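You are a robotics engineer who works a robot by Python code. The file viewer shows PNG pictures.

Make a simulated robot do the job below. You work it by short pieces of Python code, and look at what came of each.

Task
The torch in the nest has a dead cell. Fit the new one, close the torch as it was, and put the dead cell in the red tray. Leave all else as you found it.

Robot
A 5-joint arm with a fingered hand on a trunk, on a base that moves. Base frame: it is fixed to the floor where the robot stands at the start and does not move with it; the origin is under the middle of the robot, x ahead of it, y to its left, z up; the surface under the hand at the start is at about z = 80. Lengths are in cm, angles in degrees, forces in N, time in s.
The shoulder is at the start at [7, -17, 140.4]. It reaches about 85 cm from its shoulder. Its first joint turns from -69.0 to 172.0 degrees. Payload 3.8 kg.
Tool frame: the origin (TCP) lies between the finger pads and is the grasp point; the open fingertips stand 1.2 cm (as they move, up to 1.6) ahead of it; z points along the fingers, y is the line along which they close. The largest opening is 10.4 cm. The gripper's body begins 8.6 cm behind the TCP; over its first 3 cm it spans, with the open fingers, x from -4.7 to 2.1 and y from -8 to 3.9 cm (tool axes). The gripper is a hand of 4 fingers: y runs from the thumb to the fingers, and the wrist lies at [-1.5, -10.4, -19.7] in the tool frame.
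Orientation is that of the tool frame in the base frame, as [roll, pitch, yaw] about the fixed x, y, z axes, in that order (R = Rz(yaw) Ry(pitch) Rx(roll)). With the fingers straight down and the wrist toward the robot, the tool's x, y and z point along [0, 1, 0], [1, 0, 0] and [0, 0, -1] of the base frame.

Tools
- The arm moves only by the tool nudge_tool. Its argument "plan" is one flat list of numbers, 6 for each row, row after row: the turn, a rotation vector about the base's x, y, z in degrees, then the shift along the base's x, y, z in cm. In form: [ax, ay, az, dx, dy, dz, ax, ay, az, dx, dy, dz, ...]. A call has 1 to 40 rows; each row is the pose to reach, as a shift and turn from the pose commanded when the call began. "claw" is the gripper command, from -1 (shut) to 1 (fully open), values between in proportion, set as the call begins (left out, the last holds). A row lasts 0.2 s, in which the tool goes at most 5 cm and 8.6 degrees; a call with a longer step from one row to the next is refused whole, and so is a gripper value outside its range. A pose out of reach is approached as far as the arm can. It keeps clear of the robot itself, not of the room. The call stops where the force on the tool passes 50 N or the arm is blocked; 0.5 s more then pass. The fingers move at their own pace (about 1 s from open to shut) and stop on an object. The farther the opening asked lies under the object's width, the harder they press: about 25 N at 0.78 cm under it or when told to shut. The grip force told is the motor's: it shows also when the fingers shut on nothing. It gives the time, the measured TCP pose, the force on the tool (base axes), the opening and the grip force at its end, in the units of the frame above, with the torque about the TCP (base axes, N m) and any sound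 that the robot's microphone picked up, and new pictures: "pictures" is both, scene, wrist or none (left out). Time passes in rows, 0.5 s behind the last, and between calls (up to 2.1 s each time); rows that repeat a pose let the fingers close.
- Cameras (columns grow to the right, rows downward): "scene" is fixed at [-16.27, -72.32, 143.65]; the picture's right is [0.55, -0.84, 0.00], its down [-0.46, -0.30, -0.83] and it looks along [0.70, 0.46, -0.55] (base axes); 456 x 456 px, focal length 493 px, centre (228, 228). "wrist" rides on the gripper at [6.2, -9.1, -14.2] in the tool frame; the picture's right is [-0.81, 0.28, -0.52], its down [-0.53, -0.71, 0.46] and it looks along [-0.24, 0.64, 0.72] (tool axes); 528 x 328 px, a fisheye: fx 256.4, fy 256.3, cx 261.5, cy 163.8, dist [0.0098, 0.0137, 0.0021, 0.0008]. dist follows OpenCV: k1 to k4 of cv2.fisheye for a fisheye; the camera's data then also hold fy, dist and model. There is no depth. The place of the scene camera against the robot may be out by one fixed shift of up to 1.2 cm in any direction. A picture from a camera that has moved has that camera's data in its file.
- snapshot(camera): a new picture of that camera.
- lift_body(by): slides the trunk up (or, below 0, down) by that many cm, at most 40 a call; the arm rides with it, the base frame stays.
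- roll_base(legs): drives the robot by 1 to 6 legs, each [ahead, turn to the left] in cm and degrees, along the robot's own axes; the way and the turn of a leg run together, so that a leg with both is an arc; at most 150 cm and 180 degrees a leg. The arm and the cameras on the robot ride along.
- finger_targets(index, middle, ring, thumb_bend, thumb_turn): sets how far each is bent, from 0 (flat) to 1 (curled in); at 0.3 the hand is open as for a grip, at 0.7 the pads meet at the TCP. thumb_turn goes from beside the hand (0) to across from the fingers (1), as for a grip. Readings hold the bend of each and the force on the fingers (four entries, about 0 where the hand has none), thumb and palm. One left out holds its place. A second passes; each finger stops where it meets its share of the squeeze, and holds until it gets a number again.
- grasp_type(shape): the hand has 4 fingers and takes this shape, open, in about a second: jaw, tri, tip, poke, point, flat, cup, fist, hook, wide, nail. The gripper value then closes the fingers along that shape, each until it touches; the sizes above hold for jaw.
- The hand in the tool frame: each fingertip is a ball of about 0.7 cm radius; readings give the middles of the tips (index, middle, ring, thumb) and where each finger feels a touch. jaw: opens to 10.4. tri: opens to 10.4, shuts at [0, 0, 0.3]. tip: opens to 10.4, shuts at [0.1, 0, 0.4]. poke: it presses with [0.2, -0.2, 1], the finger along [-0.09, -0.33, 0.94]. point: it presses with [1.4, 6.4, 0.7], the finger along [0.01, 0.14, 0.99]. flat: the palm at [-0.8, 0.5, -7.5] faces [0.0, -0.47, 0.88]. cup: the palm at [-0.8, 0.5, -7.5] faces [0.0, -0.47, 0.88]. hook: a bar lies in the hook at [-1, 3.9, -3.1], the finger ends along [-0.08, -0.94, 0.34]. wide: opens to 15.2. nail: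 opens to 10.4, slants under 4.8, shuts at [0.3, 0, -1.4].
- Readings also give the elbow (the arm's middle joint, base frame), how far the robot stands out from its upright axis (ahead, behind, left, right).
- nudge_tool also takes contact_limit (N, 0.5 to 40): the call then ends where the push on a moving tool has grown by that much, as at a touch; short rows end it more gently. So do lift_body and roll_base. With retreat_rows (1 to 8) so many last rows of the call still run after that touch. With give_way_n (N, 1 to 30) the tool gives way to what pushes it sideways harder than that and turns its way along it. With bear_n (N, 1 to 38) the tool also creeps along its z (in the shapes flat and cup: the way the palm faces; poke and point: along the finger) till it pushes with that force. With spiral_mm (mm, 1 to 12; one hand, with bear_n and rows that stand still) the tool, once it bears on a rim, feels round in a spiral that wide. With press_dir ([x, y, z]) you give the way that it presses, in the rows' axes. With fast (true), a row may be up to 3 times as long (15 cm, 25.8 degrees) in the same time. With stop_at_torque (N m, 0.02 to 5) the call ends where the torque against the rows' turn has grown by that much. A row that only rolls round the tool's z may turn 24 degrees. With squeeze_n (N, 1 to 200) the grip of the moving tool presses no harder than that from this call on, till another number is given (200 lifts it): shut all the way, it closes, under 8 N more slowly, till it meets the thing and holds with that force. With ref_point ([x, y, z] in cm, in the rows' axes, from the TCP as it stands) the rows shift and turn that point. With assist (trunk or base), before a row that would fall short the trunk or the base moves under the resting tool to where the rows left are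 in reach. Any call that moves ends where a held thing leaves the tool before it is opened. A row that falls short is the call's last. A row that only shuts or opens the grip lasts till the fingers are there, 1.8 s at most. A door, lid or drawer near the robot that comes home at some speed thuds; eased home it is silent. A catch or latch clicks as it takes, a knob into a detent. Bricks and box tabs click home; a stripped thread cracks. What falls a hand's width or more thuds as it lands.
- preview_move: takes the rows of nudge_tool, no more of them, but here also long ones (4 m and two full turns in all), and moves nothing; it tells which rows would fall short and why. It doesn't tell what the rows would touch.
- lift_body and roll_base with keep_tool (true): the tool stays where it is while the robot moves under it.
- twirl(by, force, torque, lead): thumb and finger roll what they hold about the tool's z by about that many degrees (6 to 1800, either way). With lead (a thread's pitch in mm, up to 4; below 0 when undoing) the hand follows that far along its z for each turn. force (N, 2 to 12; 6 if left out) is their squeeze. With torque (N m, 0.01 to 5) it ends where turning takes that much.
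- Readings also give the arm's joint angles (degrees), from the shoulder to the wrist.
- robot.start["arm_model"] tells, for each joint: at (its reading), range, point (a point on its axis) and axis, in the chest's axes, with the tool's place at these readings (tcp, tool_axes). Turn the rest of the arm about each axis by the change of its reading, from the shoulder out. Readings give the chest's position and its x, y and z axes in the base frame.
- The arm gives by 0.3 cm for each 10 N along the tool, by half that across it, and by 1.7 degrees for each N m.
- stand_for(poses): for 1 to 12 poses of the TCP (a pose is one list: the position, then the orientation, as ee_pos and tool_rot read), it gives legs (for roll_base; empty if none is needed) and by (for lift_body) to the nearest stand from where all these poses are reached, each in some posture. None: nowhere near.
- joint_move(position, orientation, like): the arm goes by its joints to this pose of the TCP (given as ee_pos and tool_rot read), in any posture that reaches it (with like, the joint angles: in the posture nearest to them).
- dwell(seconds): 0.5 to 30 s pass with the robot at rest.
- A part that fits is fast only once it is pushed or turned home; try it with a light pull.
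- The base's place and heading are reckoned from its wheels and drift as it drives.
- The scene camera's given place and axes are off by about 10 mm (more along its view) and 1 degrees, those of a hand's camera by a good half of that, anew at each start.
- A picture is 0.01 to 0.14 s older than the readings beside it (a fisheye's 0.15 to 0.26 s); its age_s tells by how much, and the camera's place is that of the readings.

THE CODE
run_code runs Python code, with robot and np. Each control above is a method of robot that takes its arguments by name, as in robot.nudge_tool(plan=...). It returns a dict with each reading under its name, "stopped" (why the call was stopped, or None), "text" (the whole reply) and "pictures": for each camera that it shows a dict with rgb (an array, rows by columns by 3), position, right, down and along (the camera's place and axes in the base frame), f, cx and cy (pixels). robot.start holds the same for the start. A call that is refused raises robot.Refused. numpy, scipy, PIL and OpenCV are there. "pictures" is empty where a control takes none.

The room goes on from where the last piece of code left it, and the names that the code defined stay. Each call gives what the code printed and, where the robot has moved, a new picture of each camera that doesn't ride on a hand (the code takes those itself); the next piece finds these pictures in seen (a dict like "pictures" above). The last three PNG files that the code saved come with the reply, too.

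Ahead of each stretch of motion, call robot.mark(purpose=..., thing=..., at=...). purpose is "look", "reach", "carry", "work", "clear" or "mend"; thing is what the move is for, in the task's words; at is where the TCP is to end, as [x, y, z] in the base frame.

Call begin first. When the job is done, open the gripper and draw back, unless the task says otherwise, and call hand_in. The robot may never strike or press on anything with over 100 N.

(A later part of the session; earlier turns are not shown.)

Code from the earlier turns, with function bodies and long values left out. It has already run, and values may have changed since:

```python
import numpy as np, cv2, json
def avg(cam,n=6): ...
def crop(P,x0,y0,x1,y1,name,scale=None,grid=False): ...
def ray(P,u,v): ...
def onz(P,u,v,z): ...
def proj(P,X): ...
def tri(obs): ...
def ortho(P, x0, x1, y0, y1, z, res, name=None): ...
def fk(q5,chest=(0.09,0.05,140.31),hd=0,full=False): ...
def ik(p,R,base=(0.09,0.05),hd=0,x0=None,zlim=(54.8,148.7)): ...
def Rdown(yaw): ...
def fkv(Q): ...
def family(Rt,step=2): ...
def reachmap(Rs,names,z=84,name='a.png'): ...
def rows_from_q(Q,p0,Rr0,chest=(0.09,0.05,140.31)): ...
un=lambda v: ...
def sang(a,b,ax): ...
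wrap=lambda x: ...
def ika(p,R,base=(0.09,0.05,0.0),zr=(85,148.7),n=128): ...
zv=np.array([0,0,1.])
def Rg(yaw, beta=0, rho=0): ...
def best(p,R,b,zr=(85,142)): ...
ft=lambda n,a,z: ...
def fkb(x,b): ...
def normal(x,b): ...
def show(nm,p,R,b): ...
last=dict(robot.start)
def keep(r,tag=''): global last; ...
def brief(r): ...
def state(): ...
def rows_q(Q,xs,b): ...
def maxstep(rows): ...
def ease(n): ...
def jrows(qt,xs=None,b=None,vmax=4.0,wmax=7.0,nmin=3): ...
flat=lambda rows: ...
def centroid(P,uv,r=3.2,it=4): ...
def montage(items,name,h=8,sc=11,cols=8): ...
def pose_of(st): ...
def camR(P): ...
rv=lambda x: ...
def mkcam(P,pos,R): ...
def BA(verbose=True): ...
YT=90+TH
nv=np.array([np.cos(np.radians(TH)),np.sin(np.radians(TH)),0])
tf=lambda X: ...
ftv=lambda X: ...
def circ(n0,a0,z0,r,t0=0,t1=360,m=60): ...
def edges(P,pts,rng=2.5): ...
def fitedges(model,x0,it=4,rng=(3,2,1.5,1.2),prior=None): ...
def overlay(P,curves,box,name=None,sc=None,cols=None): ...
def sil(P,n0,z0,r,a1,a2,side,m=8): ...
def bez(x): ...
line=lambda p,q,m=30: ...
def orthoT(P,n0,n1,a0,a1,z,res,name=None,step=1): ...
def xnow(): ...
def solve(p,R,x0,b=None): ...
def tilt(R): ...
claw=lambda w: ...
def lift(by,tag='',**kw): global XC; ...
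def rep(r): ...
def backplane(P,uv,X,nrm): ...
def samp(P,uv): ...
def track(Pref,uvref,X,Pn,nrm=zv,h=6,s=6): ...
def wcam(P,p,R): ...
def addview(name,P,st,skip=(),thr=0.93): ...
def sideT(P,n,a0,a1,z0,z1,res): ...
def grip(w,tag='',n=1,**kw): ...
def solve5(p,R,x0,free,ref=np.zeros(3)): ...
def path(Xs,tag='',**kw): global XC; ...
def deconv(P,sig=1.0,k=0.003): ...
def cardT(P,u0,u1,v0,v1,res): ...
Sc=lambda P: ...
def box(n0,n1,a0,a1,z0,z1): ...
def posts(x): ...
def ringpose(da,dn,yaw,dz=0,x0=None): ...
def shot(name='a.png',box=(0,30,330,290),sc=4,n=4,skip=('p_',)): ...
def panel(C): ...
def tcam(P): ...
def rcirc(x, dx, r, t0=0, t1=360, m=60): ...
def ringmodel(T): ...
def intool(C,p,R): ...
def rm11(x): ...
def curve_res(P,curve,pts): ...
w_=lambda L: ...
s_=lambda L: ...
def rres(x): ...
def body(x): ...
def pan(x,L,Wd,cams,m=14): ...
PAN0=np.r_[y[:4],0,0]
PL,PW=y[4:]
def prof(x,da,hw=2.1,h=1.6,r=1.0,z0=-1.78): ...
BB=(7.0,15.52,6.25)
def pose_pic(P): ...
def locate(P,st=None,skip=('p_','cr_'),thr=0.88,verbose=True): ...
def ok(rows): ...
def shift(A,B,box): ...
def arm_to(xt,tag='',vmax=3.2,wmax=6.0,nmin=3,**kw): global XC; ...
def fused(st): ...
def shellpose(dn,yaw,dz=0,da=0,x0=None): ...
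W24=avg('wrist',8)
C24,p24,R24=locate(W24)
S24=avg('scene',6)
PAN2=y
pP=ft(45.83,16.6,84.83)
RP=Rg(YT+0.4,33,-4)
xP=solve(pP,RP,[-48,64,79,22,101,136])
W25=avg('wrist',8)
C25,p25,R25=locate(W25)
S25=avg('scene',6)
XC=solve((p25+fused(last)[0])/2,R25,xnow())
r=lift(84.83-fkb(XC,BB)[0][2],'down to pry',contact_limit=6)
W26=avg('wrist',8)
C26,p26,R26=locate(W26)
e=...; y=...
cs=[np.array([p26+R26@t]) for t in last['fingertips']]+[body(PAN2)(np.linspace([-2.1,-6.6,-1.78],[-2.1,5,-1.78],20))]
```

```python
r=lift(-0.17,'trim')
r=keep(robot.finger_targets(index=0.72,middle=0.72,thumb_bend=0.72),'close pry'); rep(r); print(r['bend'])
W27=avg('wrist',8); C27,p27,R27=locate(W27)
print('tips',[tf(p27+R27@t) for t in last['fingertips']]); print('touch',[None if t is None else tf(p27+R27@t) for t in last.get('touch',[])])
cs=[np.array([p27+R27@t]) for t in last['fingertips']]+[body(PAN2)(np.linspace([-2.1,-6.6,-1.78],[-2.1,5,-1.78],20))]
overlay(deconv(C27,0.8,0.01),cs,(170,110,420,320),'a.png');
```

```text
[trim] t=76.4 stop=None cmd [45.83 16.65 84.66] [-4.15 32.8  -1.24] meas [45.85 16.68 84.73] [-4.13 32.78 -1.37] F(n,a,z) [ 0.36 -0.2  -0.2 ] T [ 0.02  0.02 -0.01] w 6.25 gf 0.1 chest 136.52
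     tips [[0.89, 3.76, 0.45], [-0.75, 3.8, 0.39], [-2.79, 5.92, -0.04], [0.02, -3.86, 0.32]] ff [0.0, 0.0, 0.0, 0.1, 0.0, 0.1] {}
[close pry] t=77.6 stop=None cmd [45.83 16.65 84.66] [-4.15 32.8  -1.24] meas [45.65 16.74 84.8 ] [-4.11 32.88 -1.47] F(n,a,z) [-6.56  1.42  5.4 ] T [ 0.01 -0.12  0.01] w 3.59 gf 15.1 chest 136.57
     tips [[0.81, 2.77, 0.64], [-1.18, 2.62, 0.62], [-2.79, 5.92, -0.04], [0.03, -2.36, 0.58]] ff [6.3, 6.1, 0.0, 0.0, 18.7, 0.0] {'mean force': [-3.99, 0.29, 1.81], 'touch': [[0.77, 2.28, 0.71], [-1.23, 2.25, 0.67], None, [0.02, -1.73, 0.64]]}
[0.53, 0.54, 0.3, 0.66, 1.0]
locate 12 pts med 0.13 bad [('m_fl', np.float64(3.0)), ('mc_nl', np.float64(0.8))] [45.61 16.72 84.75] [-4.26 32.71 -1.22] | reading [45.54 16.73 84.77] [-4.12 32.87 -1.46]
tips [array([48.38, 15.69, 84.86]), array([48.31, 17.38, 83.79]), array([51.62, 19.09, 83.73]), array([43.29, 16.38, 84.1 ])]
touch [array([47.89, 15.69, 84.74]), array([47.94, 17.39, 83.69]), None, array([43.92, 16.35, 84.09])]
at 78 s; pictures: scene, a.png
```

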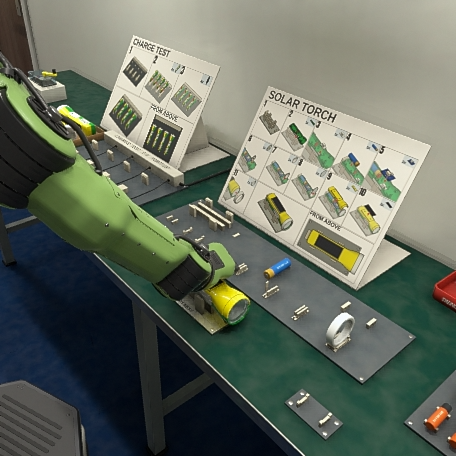

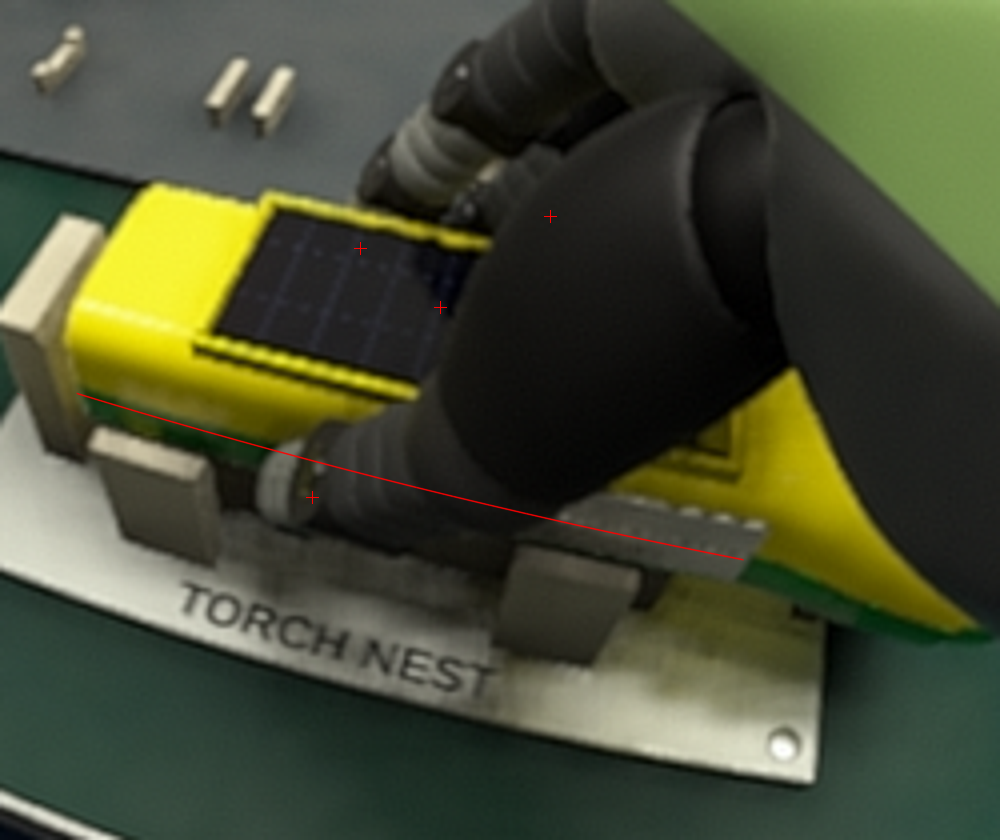

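```python
r=keep(robot.finger_targets(index=0.48,middle=0.48,thumb_bend=0.5),'ease'); rep(r)
W28=avg('wrist',6); C28,p28,R28=locate(W28)
XC=solve((p28+fused(last)[0])/2,R28,xnow()); pc_,Rc=fkb(XC,BB)
xt=solve(ft(45.7,16.65,85.06),Rg(YT+0.2,32.8,-6),XC); print(xt-XC)
r=arm_to(xt,'roll',nmin=2)
dz=85.06-fused(last)[0][2]; print(dz)
if abs(dz)>0.07: r=lift(dz,'trim')
W28=avg('wrist',6); C28,p28,R28=locate(W28)
print([tf(p28+R28@t) for t in [[0.77,2.28,0.71],[-1.23,2.25,0.67],[0.02,-1.73,0.64]]])
```

```text
[ease] t=78.8 stop=None cmd [45.83 16.65 84.66] [-4.15 32.8  -1.24] meas [45.83 16.72 84.66] [-4.22 32.79 -1.39] F(n,a,z) [0.45 0.5  0.2 ] T [0.   0.   0.04] w 5.59 gf 0.1 chest 136.48
     tips [[0.66, 3.61, 0.47], [-1.14, 3.49, 0.37], [-2.79, 5.92, -0.04], [0.06, -3.49, 0.3]] ff [0.1, 0.0, 0.0, 0.0, 0.0, 0.0] {'mean force': [-1.74, 0.19, 1.07]}
locate 12 pts med 0.14 bad [('m_fl', np.float64(2.9)), ('mc_nl', np.float64(0.7))] [45.89 16.61 84.7 ] [-4.25 32.72 -1.21] | reading [45.96 16.63 84.62] [-4.21 32.85 -1.46]
[ 1.15 -1.83 -1.49  1.53 -2.44  0.86]
[roll] t=79.5 stop=None cmd [45.7  16.65 84.2 ] [-5.78 32.78 -1.91] meas [45.63 16.69 84.33] [-5.35 33.28 -2.25] F(n,a,z) [-0.17  0.88 -0.3 ] T [0.01 0.04 0.  ] w 5.53 gf 0.1 chest 136.4
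     tips [[0.66, 3.63, 0.35], [-1.14, 3.49, 0.37], [-2.79, 5.92, -0.04], [0.16, -3.36, 0.22]] ff [0.0, 0.1, 0.0, 0.0, 0.1, 0.1] {"joints allow a turn about the tool's z of": [0.0, 0.0]}
0.7318423620579608
[trim] t=80.1 stop=None cmd [45.7  16.65 84.93] [-5.78 32.78 -1.91] meas [45.63 16.66 85.01] [-5.21 33.36 -2.33] F(n,a,z) [ 0.39 -0.11  0.2 ] T [-0.01  0.01 -0.02] w 5.53 gf 0.0 chest 136.88
     tips [[0.66, 3.63, 0.35], [-1.14, 3.49, 0.37], [-2.79, 5.92, -0.04], [0.16, -3.36, 0.22]] ff [0.0, 0.0, 0.0, 0.0, 0.0, 0.0] {}
locate 11 pts med 0.15 bad [('mc_nl', np.float64(0.9))] [45.73 16.67 84.49] [-5.43 33.26 -1.93] | reading [45.57 16.66 84.85] [-5.24 33.3  -2.38]
[array([48.01, 15.63, 84.54]), array([48.1 , 17.32, 83.48]), array([44.06, 16.31, 83.79])]
at 80 s; pictures: scene
```

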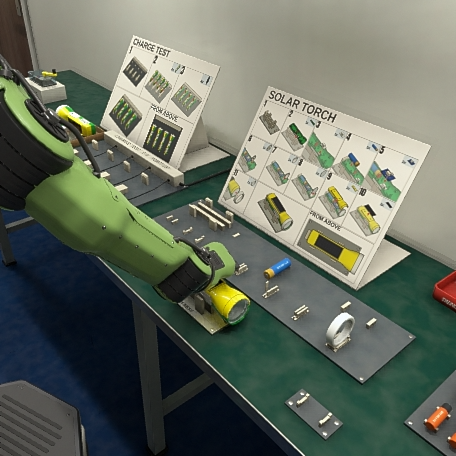

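```python
def settle(t=0.5,tag='settle'):
    r=keep(robot.dwell(seconds=t),tag); rep(r); return r
settle()
W28=avg('wrist',6); C28,p28,R28=locate(W28)
pred=np.array([tf(p28+R28@t) for t in [[0.77,2.28,0.71],[-1.23,2.25,0.67],[0.02,-1.73,0.64]]]); print(pred)
if 84.98<pred[0,2]<85.25:
    r=keep(robot.finger_targets(index=0.72,middle=0.72,thumb_bend=0.72),'close pry'); rep(r); print(r['bend'])
    W29=avg('wrist',8); C29,p29,R29=locate(W29)
    print('touch',[None if t is None else tf(p29+R29@t) for t in last.get('touch',[])])
    cs=[np.array([p29+R29@t]) for t in last['fingertips']]+[body(PAN2)(np.linspace([-2.1,-6.6,-1.78],[-2.1,5,-1.78],20))]
    overlay(deconv(C29,0.8,0.01),cs,(170,110,420,320),'a.png');
```

```text
[settle] t=80.6 stop=None cmd [45.7  16.65 84.93] [-5.78 32.78 -1.91] meas [45.66 16.74 84.88] [-5.43 33.09 -2.52] F(n,a,z) [ 0.41 -0.01  0.1 ] T [ 0.01 -0.01  0.01] w 5.53 gf 0.1 chest 136.85
     tips [[0.66, 3.63, 0.35], [-1.14, 3.49, 0.37], [-2.79, 5.92, -0.04], [0.16, -3.36, 0.22]] ff [0.0, 0.0, 0.1, 0.0, 0.0, 0.0] {'mean force': [-0.02, -0.17, 0.04]}
locate 12 pts med 0.17 bad [('m_fl', np.float64(3.1)), ('mc_nl', np.float64(0.9))] [45.74 16.68 84.92] [-5.39 33.23 -2.06] | reading [45.75 16.59 84.88] [-5.51 33.07 -2.53]
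[[48.02 15.63 84.97]
 [48.11 17.32 83.91]
 [44.07 16.32 84.23]]
at 81 s; pictures: scene
```

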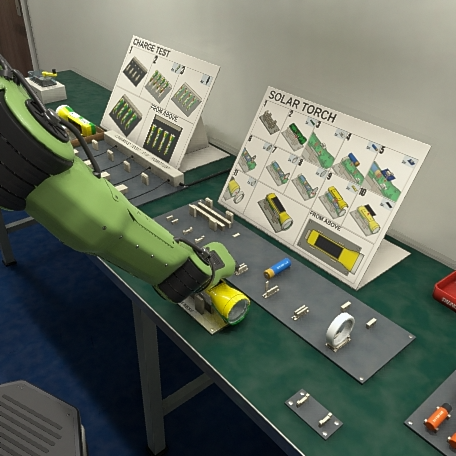

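```python
XC=solve(p28,R28,xnow())
r=lift(0.15,'trim')
r=keep(robot.finger_targets(index=0.72,middle=0.72,thumb_bend=0.72),'close pry'); rep(r); print(r['bend'])
W29=avg('wrist',8); C29,p29,R29=locate(W29)
print('touch',[None if t is None else tf(p29+R29@t) for t in last.get('touch',[])])
cs=[np.array([p29+R29@t]) for t in last['fingertips']]+[body(PAN2)(np.linspace([-2.1,-6.6,-1.78],[-2.1,5,-1.78],20))]
overlay(deconv(C29,0.8,0.01),cs,(170,110,420,320),'a.png');
```

```text
[trim] t=81.3 stop=None cmd [45.74 16.68 85.07] [-5.39 33.23 -2.06] meas [45.73 16.63 85.11] [-5.4  33.1  -2.45] F(n,a,z) [-0.45 -1.23  0.9 ] T [0.01 0.05 0.  ] w 5.53 gf 0.1 chest 137.11
     tips [[0.66, 3.63, 0.35], [-1.14, 3.49, 0.37], [-2.79, 5.92, -0.04], [0.16, -3.36, 0.22]] ff [0.0, 0.0, 0.0, 0.0, 0.1, 0.0] {}
[close pry] t=82.5 stop=None cmd [45.74 16.68 85.07] [-5.39 33.23 -2.06] meas [45.52 16.87 85.14] [-5.35 33.2  -2.38] F(n,a,z) [-6.3   3.84  6.2 ] T [ 0.01 -0.09 -0.02] w 3.61 gf 15.4 chest 137.13
     tips [[0.94, 2.78, 0.69], [-1.21, 2.71, 0.72], [-2.79, 5.92, -0.04], [0.22, -2.27, 0.59]] ff [6.2, 6.7, 0.1, 0.0, 18.7, 0.0] {'mean force': [-4.08, -0.54, 3.25], 'touch': [[0.9, 2.27, 0.56], [-1.19, 2.26, 0.61], None, [0.16, -1.88, 0.58]]}
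[0.52, 0.53, 0.3, 0.67, 1.0]
locate 12 pts med 0.16 bad [('m_fl', np.float64(3.1)), ('mc_nl', np.float64(0.7))] [45.5  16.84 85.15] [-5.54 33.01 -2.26] | reading [45.51 16.8  85.16] [-5.5  33.12 -2.47]
touch [array([47.75, 15.76, 85.4 ]), array([47.87, 17.48, 84.23]), None, array([43.67, 16.41, 84.56])]
at 82 s; pictures: scene, a.png
```

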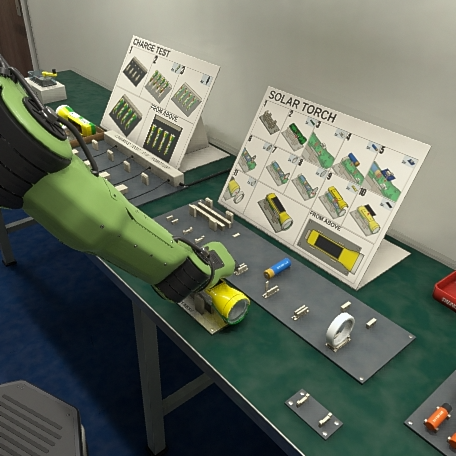

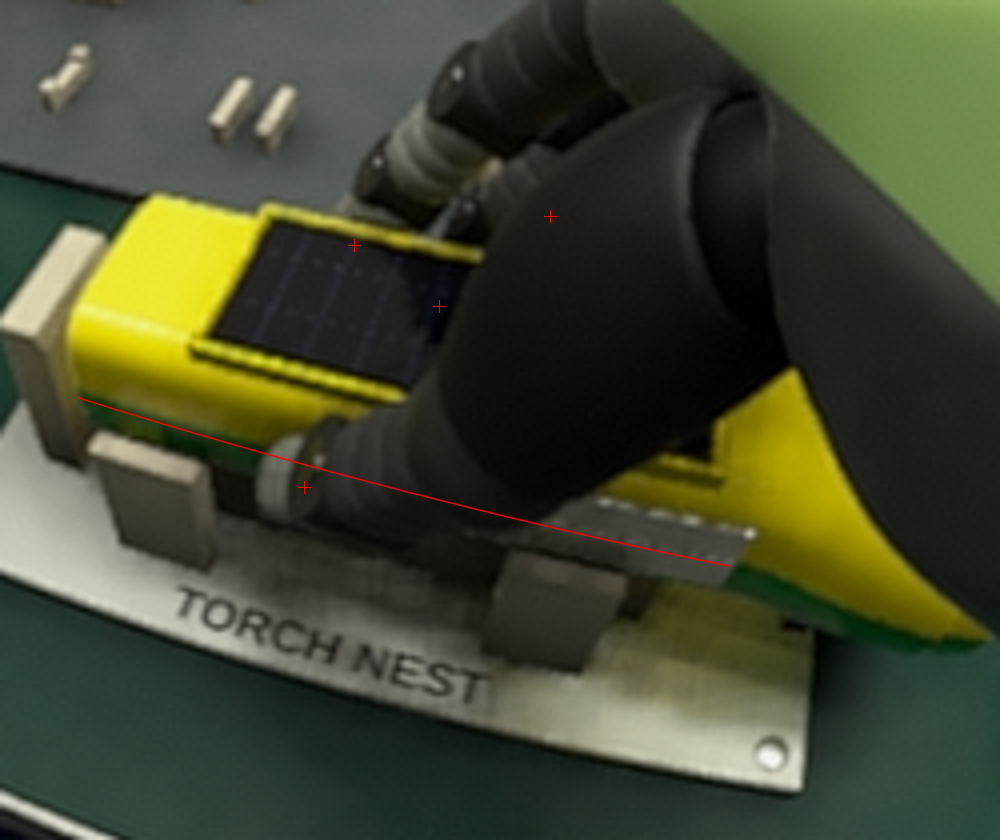

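```python
r=keep(robot.nudge_tool(plan=[0.]*6,squeeze_n=48),'sq'); rep(r)
r=keep(robot.finger_targets(index=0.74,middle=0.74),'firm'); rep(r); print(r['bend'])
W30=avg('wrist',8); C30,p30,R30=locate(W30)
print('touch',[None if t is None else tf(p30+R30@t) for t in last.get('touch',[])])
```

```text
[sq] t=82.7 stop=None cmd [45.74 16.68 85.07] [-5.39 33.23 -2.06] meas [45.54 16.88 85.16] [-5.32 33.16 -2.39] F(n,a,z) [-6.94  2.66  7.  ] T [ 0.03 -0.11  0.03] w 3.61 gf 15.3 chest 137.12
     tips [[0.94, 2.78, 0.69], [-1.21, 2.71, 0.72], [-2.79, 5.92, -0.04], [0.13, -2.17, 0.58]] ff [6.1, 6.6, 0.0, 0.0, 18.9, 0.0] {'mean force': [-6.74, -1.41, 6.52], 'touch': [[0.93, 2.26, 0.59], [-1.15, 2.16, 0.61], None, [0.09, -1.78, 0.59]], "joints allow a turn about the tool's z of": [0.0, 0.0]}
[firm] t=83.6 stop=None cmd [45.74 16.68 85.07] [-5.39 33.23 -2.06] meas [45.56 16.82 85.19] [-5.35 33.15 -2.5 ] F(n,a,z) [-6.12  1.5   7.2 ] T [ 0.02 -0.05  0.04] w 3.58 gf 16.7 chest 137.12
     tips [[0.73, 2.78, 0.66], [-1.21, 2.71, 0.72], [-2.79, 5.92, -0.04], [0.02, -2.35, 0.6]] ff [6.7, 7.1, 0.0, 0.0, 19.3, 0.0] {'mean force': [-6.43, -0.99, 7.68], 'touch': [[0.74, 2.27, 0.57], [-1.21, 2.14, 0.75], None, [0.17, -1.79, 0.63]]}
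[0.52, 0.53, 0.3, 0.67, 1.0]
locate 12 pts med 0.12 bad [('mc_nl', np.float64(0.8))] [45.57 16.78 85.21] [-5.49 33.05 -2.32] | reading [45.54 16.75 85.19] [-5.46 33.09 -2.59]
touch [array([47.82, 15.82, 85.36]), array([47.84, 17.35, 84.14]), None, array([43.83, 16.31, 84.59])]
at 84 s; pictures: scene
```

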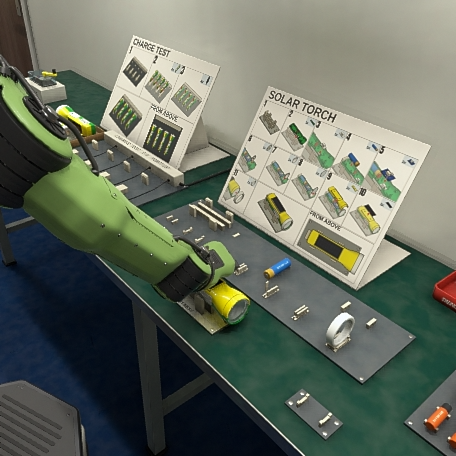

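```python
XP0=XC.copy(); pP0,RP0=fkb(XC,BB); refP=np.array([-0.2,0.2,0.62]); cP0=pP0+RP0@refP
print(solve5(cP0-nv*1.15,RP0,XP0,zv,refP))
r=path([solve5(cP0-nv*1.15*s,RP0,XP0,zv,refP)[0] for s in (0.2,0.5,0.8,1,1,1,1)],'load fingers'); print(tf(r.get('mean force',r['wrist_force'])))
W31=avg('wrist',8); C31,p31,R31=locate(W31)
print('touch',[None if t is None else tf(p31+R31@t) for t in last.get('touch',[])])
overlay(deconv(C31,0.8,0.01),[np.array([p31+R31@t]) for t in last['fingertips']],(170,110,420,320),'a.png');
```

```text
(array([-45.22,  57.92,  75.32,  27.93,  91.82, 137.11]), np.float64(2.1809152628054944))
[load fingers] t=85.3 stop=None cmd [44.6  16.69 85.07] [-4.76 33.33 -4.18] meas [44.86 16.65 85.29] [-5.43 33.22 -4.28] F(n,a,z) [ 4.46 -0.    4.  ] T [ 0.    0.11 -0.06] w 3.57 gf 17.4 chest 137.43
     tips [[0.72, 3.09, 0.65], [-1.3, 3.0, 0.81], [-2.79, 5.92, -0.04], [0.09, -1.92, 0.61]] ff [10.1, 10.1, 0.0, 0.0, 15.3, 0.0] {'mean force': [4.95, -1.95, 4.48], 'touch': [[0.63, 2.66, 0.56], [-1.18, 2.61, 0.78], None, [0.09, -1.41, 0.64]], "joints allow a turn about the tool's z of": [0.0, 0.0]}
[5.29 0.55 4.48]
locate 11 pts med 0.09 bad [('mc_nl', np.float64(0.9))] [44.92 16.6  85.2 ] [-5.57 33.14 -4.05] | reading [44.88 16.58 85.23] [-5.42 33.27 -4.3 ]
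touch [array([47.54, 15.67, 85.37]), array([47.68, 17.06, 84.2 ]), None, array([43.56, 16.23, 84.56])]
at 85 s; pictures: scene, a.png
```

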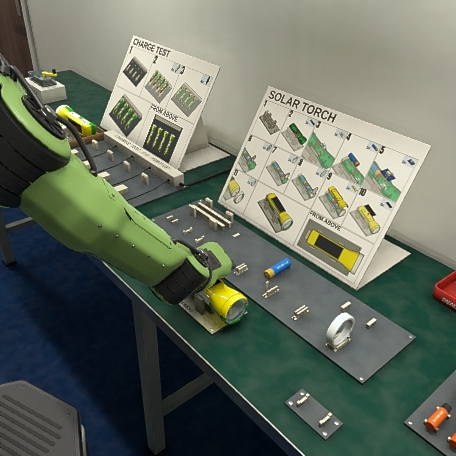

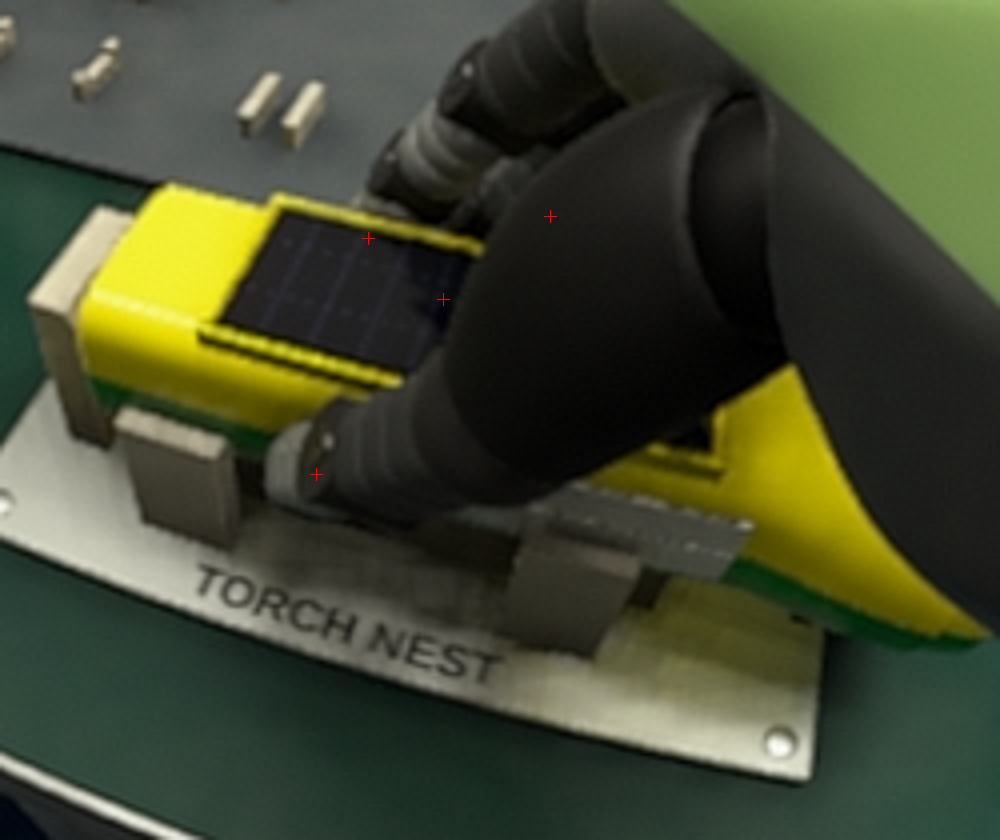

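```python
XP1=XC.copy(); pP1,RP1=fkb(XC,BB); refM=np.array([-0.9,2.6,0.7]); cP1=pP1+RP1@refM
def pry(th,dz=0): return solve5(cP1+zv*dz,RP1@rv([0,th,0]),XP1,RP1[:,0],refM)
CT=np.array([[0.7,2.64,0.58],[-1.25,2.6,0.75],[0.09,-1.41,0.62]])
for th in (4,8):
    x,f=pry(th); p,R=fkb(x,BB); print(th,f,tf((CT@R.T+p)-(CT@RP1.T+pP1)))
r=path([pry(t)[0] for t in (1,2.5,4,5,5,5,5)],'pry'); print(tf(r.get('mean force',r['wrist_force'])))
W32=avg('wrist',8); C32,p32,R32=locate(W32); S32=avg('scene',6)
print('touch',[None if t is None else tf(p32+R32@t) for t in last.get('touch',[])])
crop(deconv(W32,0.8,0.01),170,110,420,320,'a.png'); crop(S32,160,240,270,340,'c.png');
```

```text
4 -2.885659783431127 [[-0.02  0.07  0.09]
 [ 0.   -0.02 -0.02]
 [ 0.01 -0.07 -0.12]]
8 -6.168771848084747 [[-0.05  0.15  0.17]
 [ 0.01 -0.04 -0.03]
 [ 0.02 -0.15 -0.26]]
[pry] t=86.8 stop=None cmd [44.57 16.69 84.95] [-8.22 38.45 -3.49] meas [44.72 16.64 85.11] [-8.58 38.27 -3.68] F(n,a,z) [6.27 0.53 7.1 ] T [-0.08  0.03 -0.04] w 3.57 gf 17.8 chest 137.38
     tips [[0.66, 3.19, 0.67], [-1.32, 3.11, 0.81], [-2.79, 5.92, -0.04], [0.08, -1.84, 0.61]] ff [10.6, 10.3, 0.0, 0.1, 14.8, 0.1] {'mean force': [4.63, -2.89, 7.01], 'touch': [[0.69, 2.76, 0.57], [-1.12, 2.65, 0.71], None, [0.1, -1.34, 0.56]], "joints allow a turn about the tool's z of": [0.0, 0.0]}
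[5.24 1.54 7.01]
locate 11 pts med 0.14 bad [('mc_nl', np.float64(1.1))] [44.81 16.61 85.07] [-8.75 38.23 -3.45] | reading [44.78 16.71 85.19] [-8.69 38.3  -3.78]
touch [array([47.53, 15.7 , 85.49]), array([47.63, 17.03, 84.26]), None, array([43.54, 16.19, 84.48])]
at 87 s; pictures: scene, a.png, c.png
```

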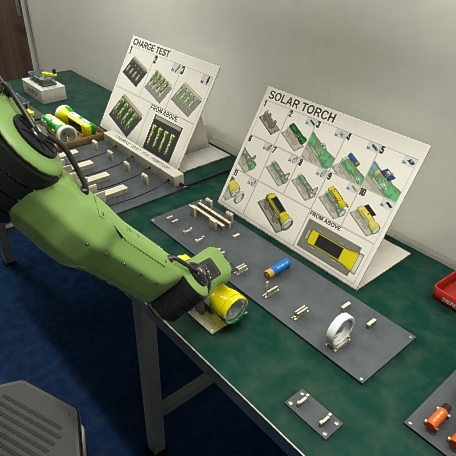

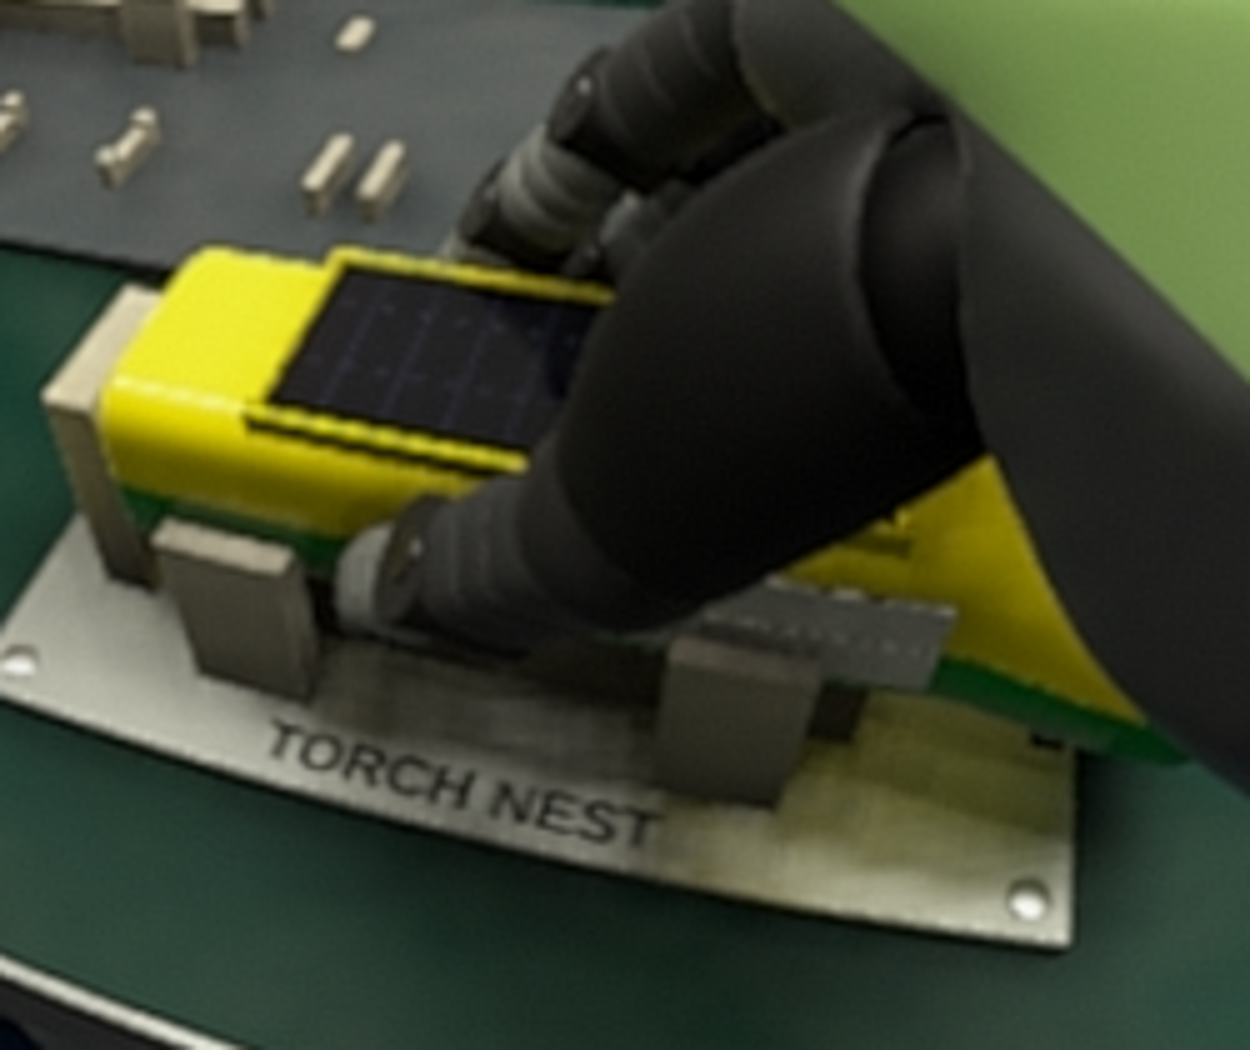

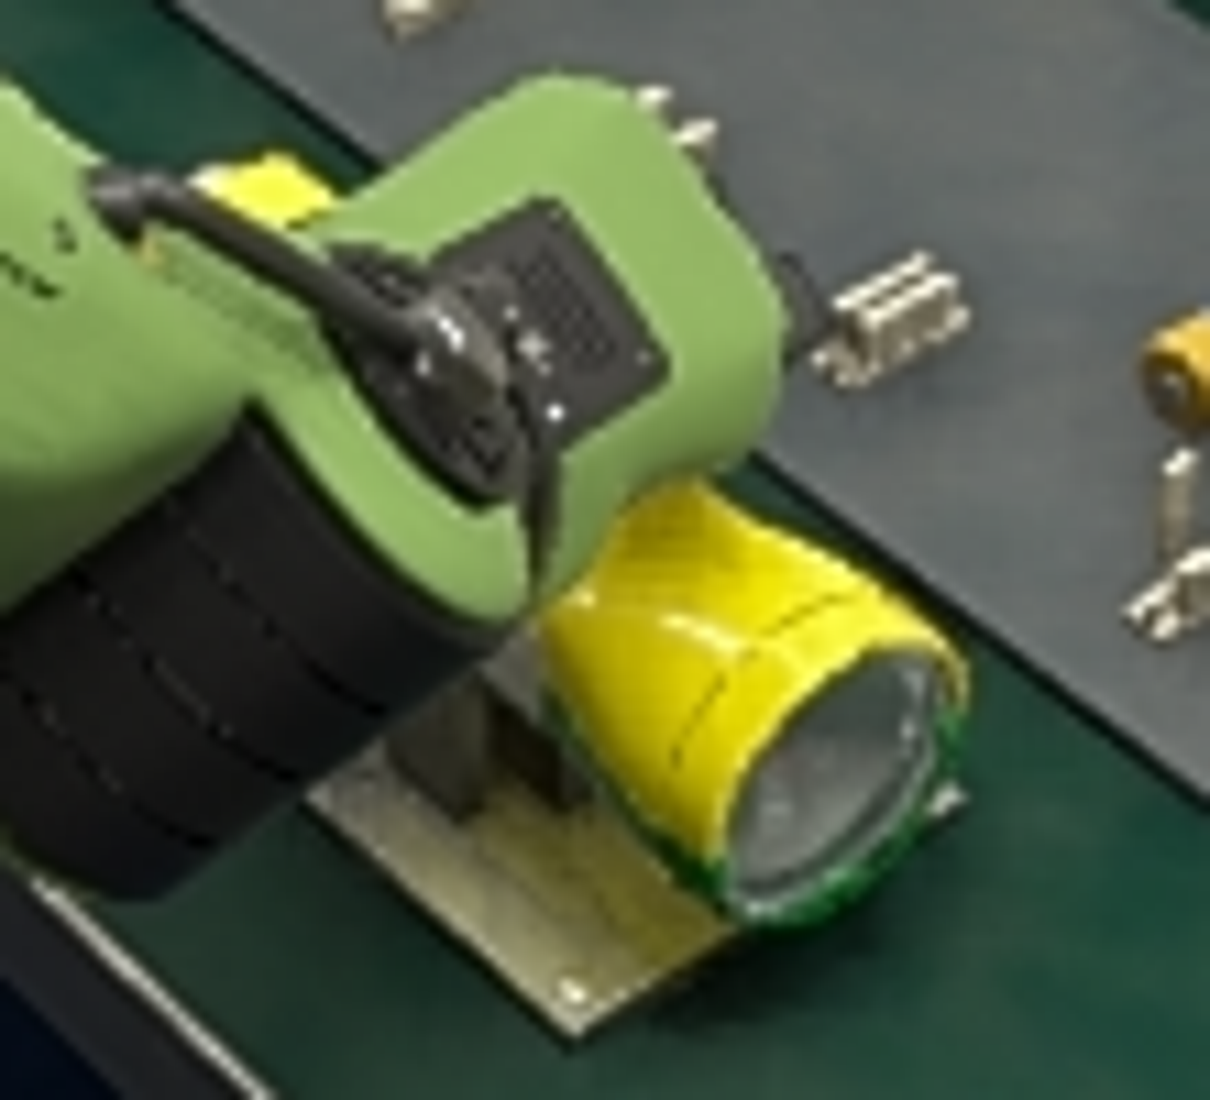

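```python
XP2=XC.copy(); pP2,RP2=fkb(XC,BB); cP2=pP2+RP2@refM
def pry2(s): return solve5(cP2+zv*0.05*s-nv*0.8*s,rv(nv*5.5*s)@RP2,XP2,zv,refM)
x,f=pry2(1); p,R=fkb(x,BB); print(f,tf((CT@R.T+p)-(CT@RP2.T+pP2)))
r=path([pry2(s)[0] for s in (0.2,0.5,0.8,1,1,1,1)],'pry2'); print(tf(r.get('mean force',r['wrist_force'])))
W33=avg('wrist',8); C33,p33,R33=locate(W33); S33=avg('scene',6)
print('touch',[None if t is None else tf(p33+R33@t) for t in last.get('touch',[])])
crop(deconv(W33,0.8,0.01),170,110,420,320,'a.png'); crop(S33,160,240,270,340,'c.png');
```

```text
-1.687544963096409 [[-0.77  0.11  0.16]
 [-0.81 -0.02  0.03]
 [-0.78 -0.11  0.12]]
[pry2] t=88.3 stop=None cmd [43.77 16.68 85.02] [-9.07 43.81 -1.5 ] meas [44.34 16.68 85.22] [-9.54 43.49 -1.77] F(n,a,z) [12.02 -0.45  3.3 ] T [-0.11  0.13 -0.06] w 3.57 gf 18.3 chest 137.34
     tips [[0.68, 3.34, 0.64], [-1.29, 3.4, 0.79], [-2.79, 5.92, -0.04], [-0.13, -1.56, 0.55]] ff [12.0, 12.2, 0.0, 0.0, 12.3, 0.0] {'mean force': [12.2, -3.19, 3.41], 'touch': [[0.7, 2.98, 0.62], [-1.26, 2.94, 0.78], None, [-0.13, -1.08, 0.55]], "joints allow a turn about the tool's z of": [0.0, 0.0]}
[12.61 -0.21  3.41]
locate 11 pts med 0.20 bad [('mc_nl', np.float64(0.9))] [44.46 16.55 85.16] [-9.63 43.32 -1.62] | reading [44.48 16.55 85.25] [-9.62 43.42 -1.89]
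touch [array([47.43, 15.72, 85.68]), array([47.58, 17.03, 84.23]), None, array([43.48, 16.23, 84.51])]
at 88 s; pictures: scene, a.png, c.png
```

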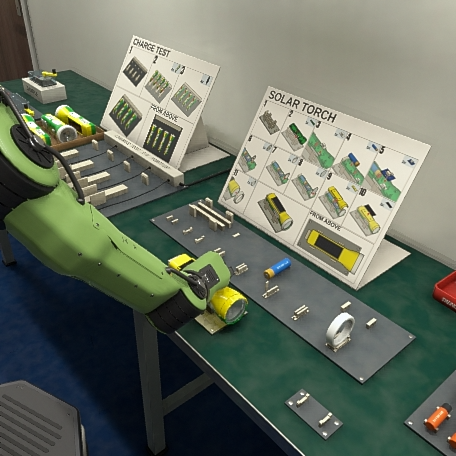

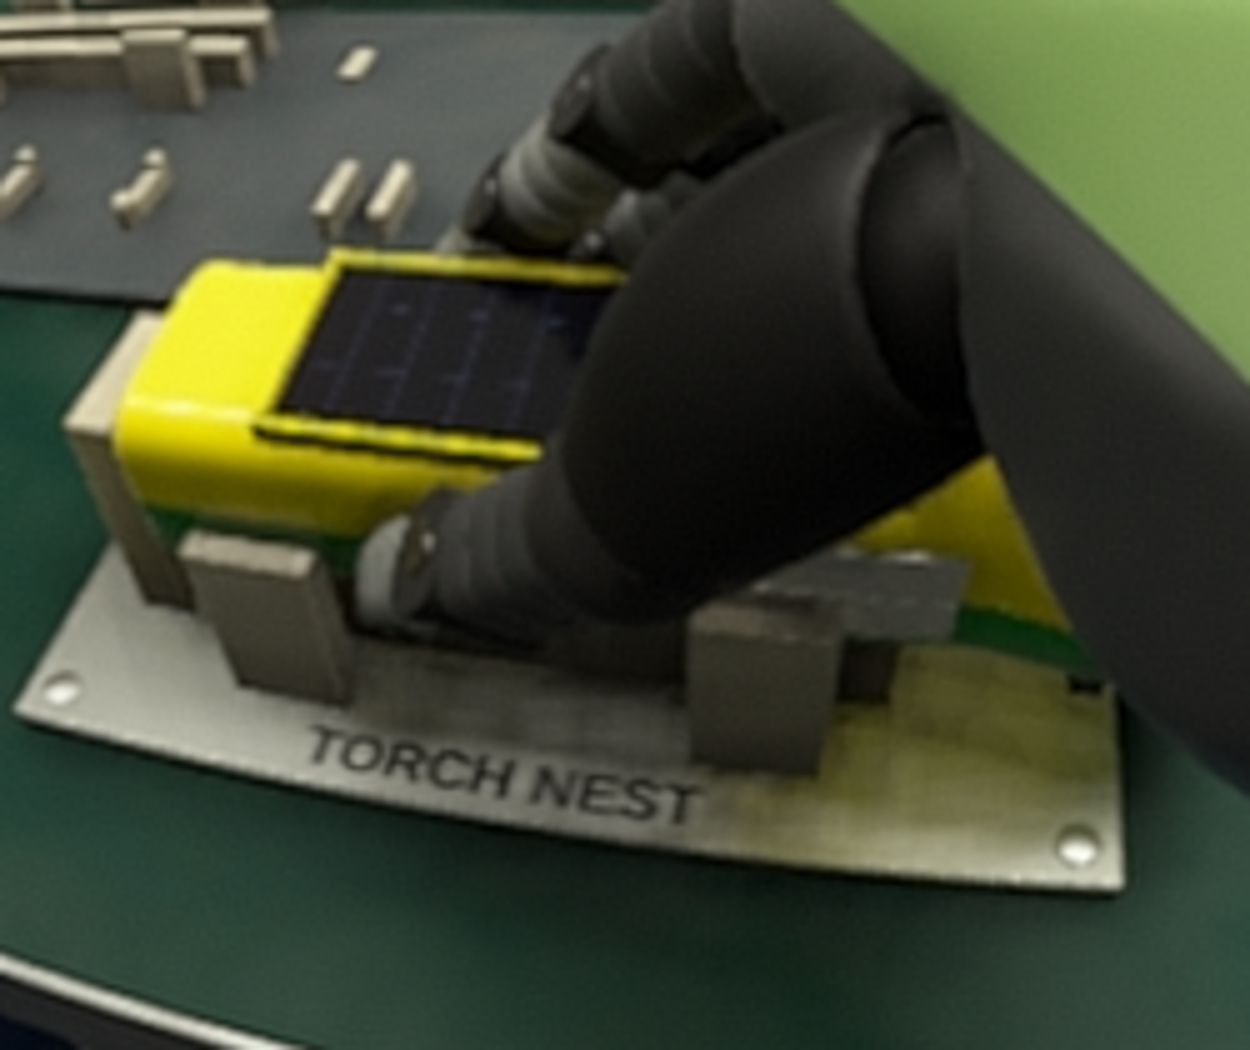

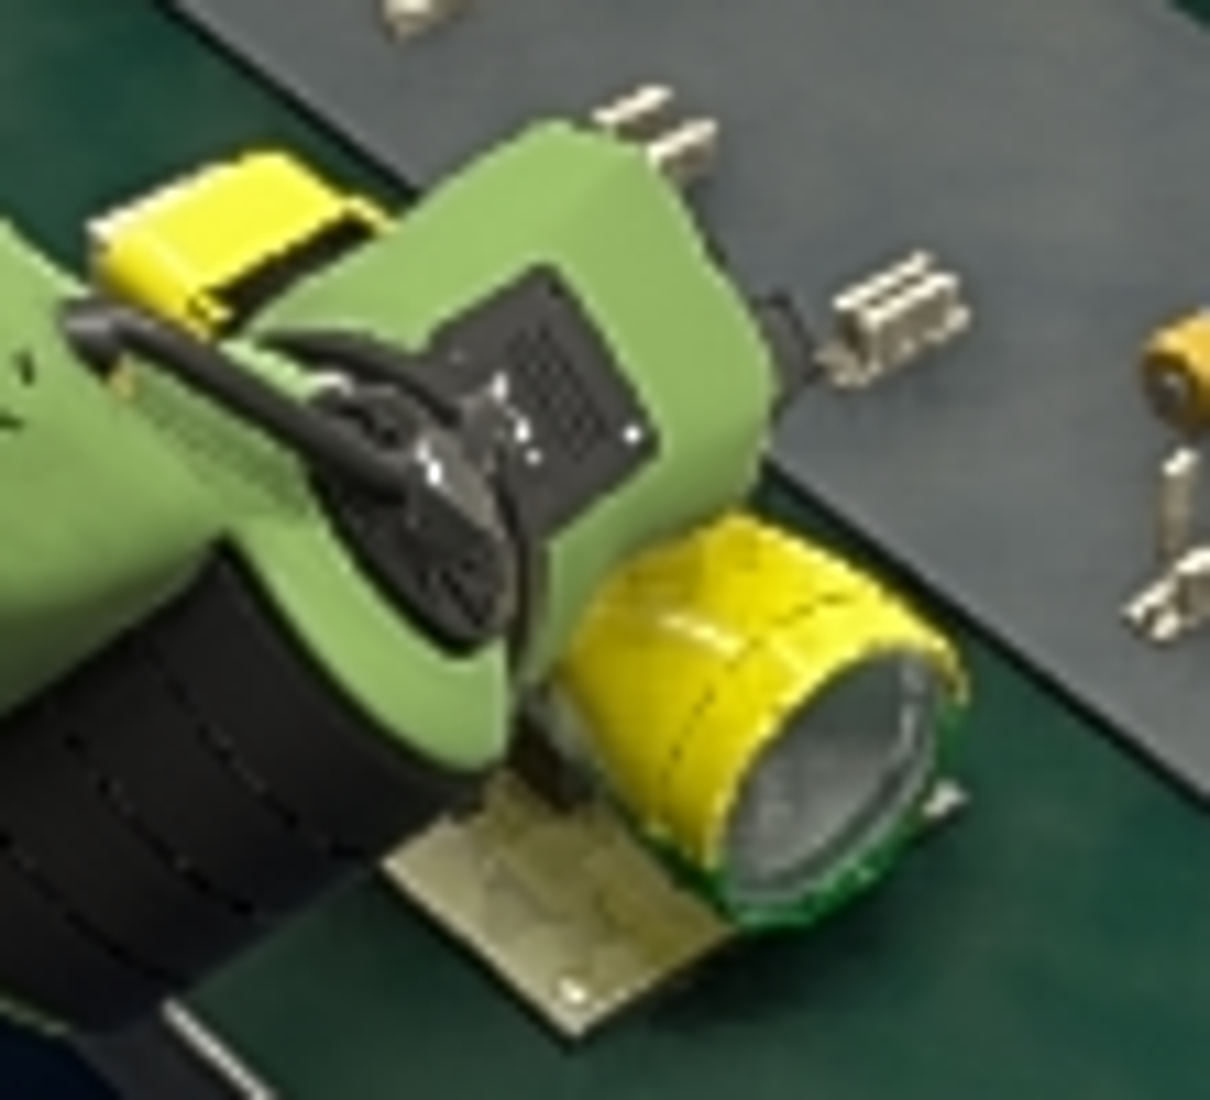

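```python
from PIL import Image
print(last['text'])
Pw=avg('wrist',6); Ps=avg('scene',6)
Image.fromarray(np.clip(Pw['rgb'],0,255).astype(np.uint8)).resize((1584,984),Image.LANCZOS).save('w.png')
Image.fromarray(np.clip(Ps['rgb'],0,255).astype(np.uint8)).resize((1368,1368),Image.LANCZOS).save('s.png')
```

```text
t: 88.3
ee_pos: [38.26, -28.05, 85.16]
tool_rot: [167.4, -43.0, 81.3]
wrist_force: [11.7, -2.8, 3.3]
mean force: [12.2, -3.19, 3.41]
torque: [-0.14, -0.1, -0.06]
grip_width: 3.57
grip_force: 18.3
shape: fingers
bend: [0.47, 0.48, 0.3, 0.71, 1.0]
finger forces: [12.0, 12.2, 0.0, 0.0, 12.3, 0.0]
fingertips: [[0.68, 3.34, 0.64], [-1.29, 3.4, 0.79], [-2.79, 5.92, -0.04], [-0.13, -1.56, 0.55]]
touch: [[0.7, 2.98, 0.62], [-1.26, 2.94, 0.78], -, [-0.13, -1.08, 0.55]]
joint angles: [-39.6, 51.6, 0.0, 65.1, 0.0, 41.8, 93.9]
elbow: [7.53, -28.32, 119.23]
joints allow a turn about the tool's z of: [0.0, 0.0]
trunk travel left (down, up): [-82.5, 11.5]
robot x, y, heading: [7.28, 15.46, 6.0]
stands out: [32.2, 27.2, 30.9, 60.9]
chest position: [7.2, 15.54, 137.34]
chest axes: [[0.994, 0.1098, -0.0014], [-0.1098, 0.994, 0.0006], [0.0015, -0.0005, 1.0]]
at 88 s; pictures: w.png, s.png
```

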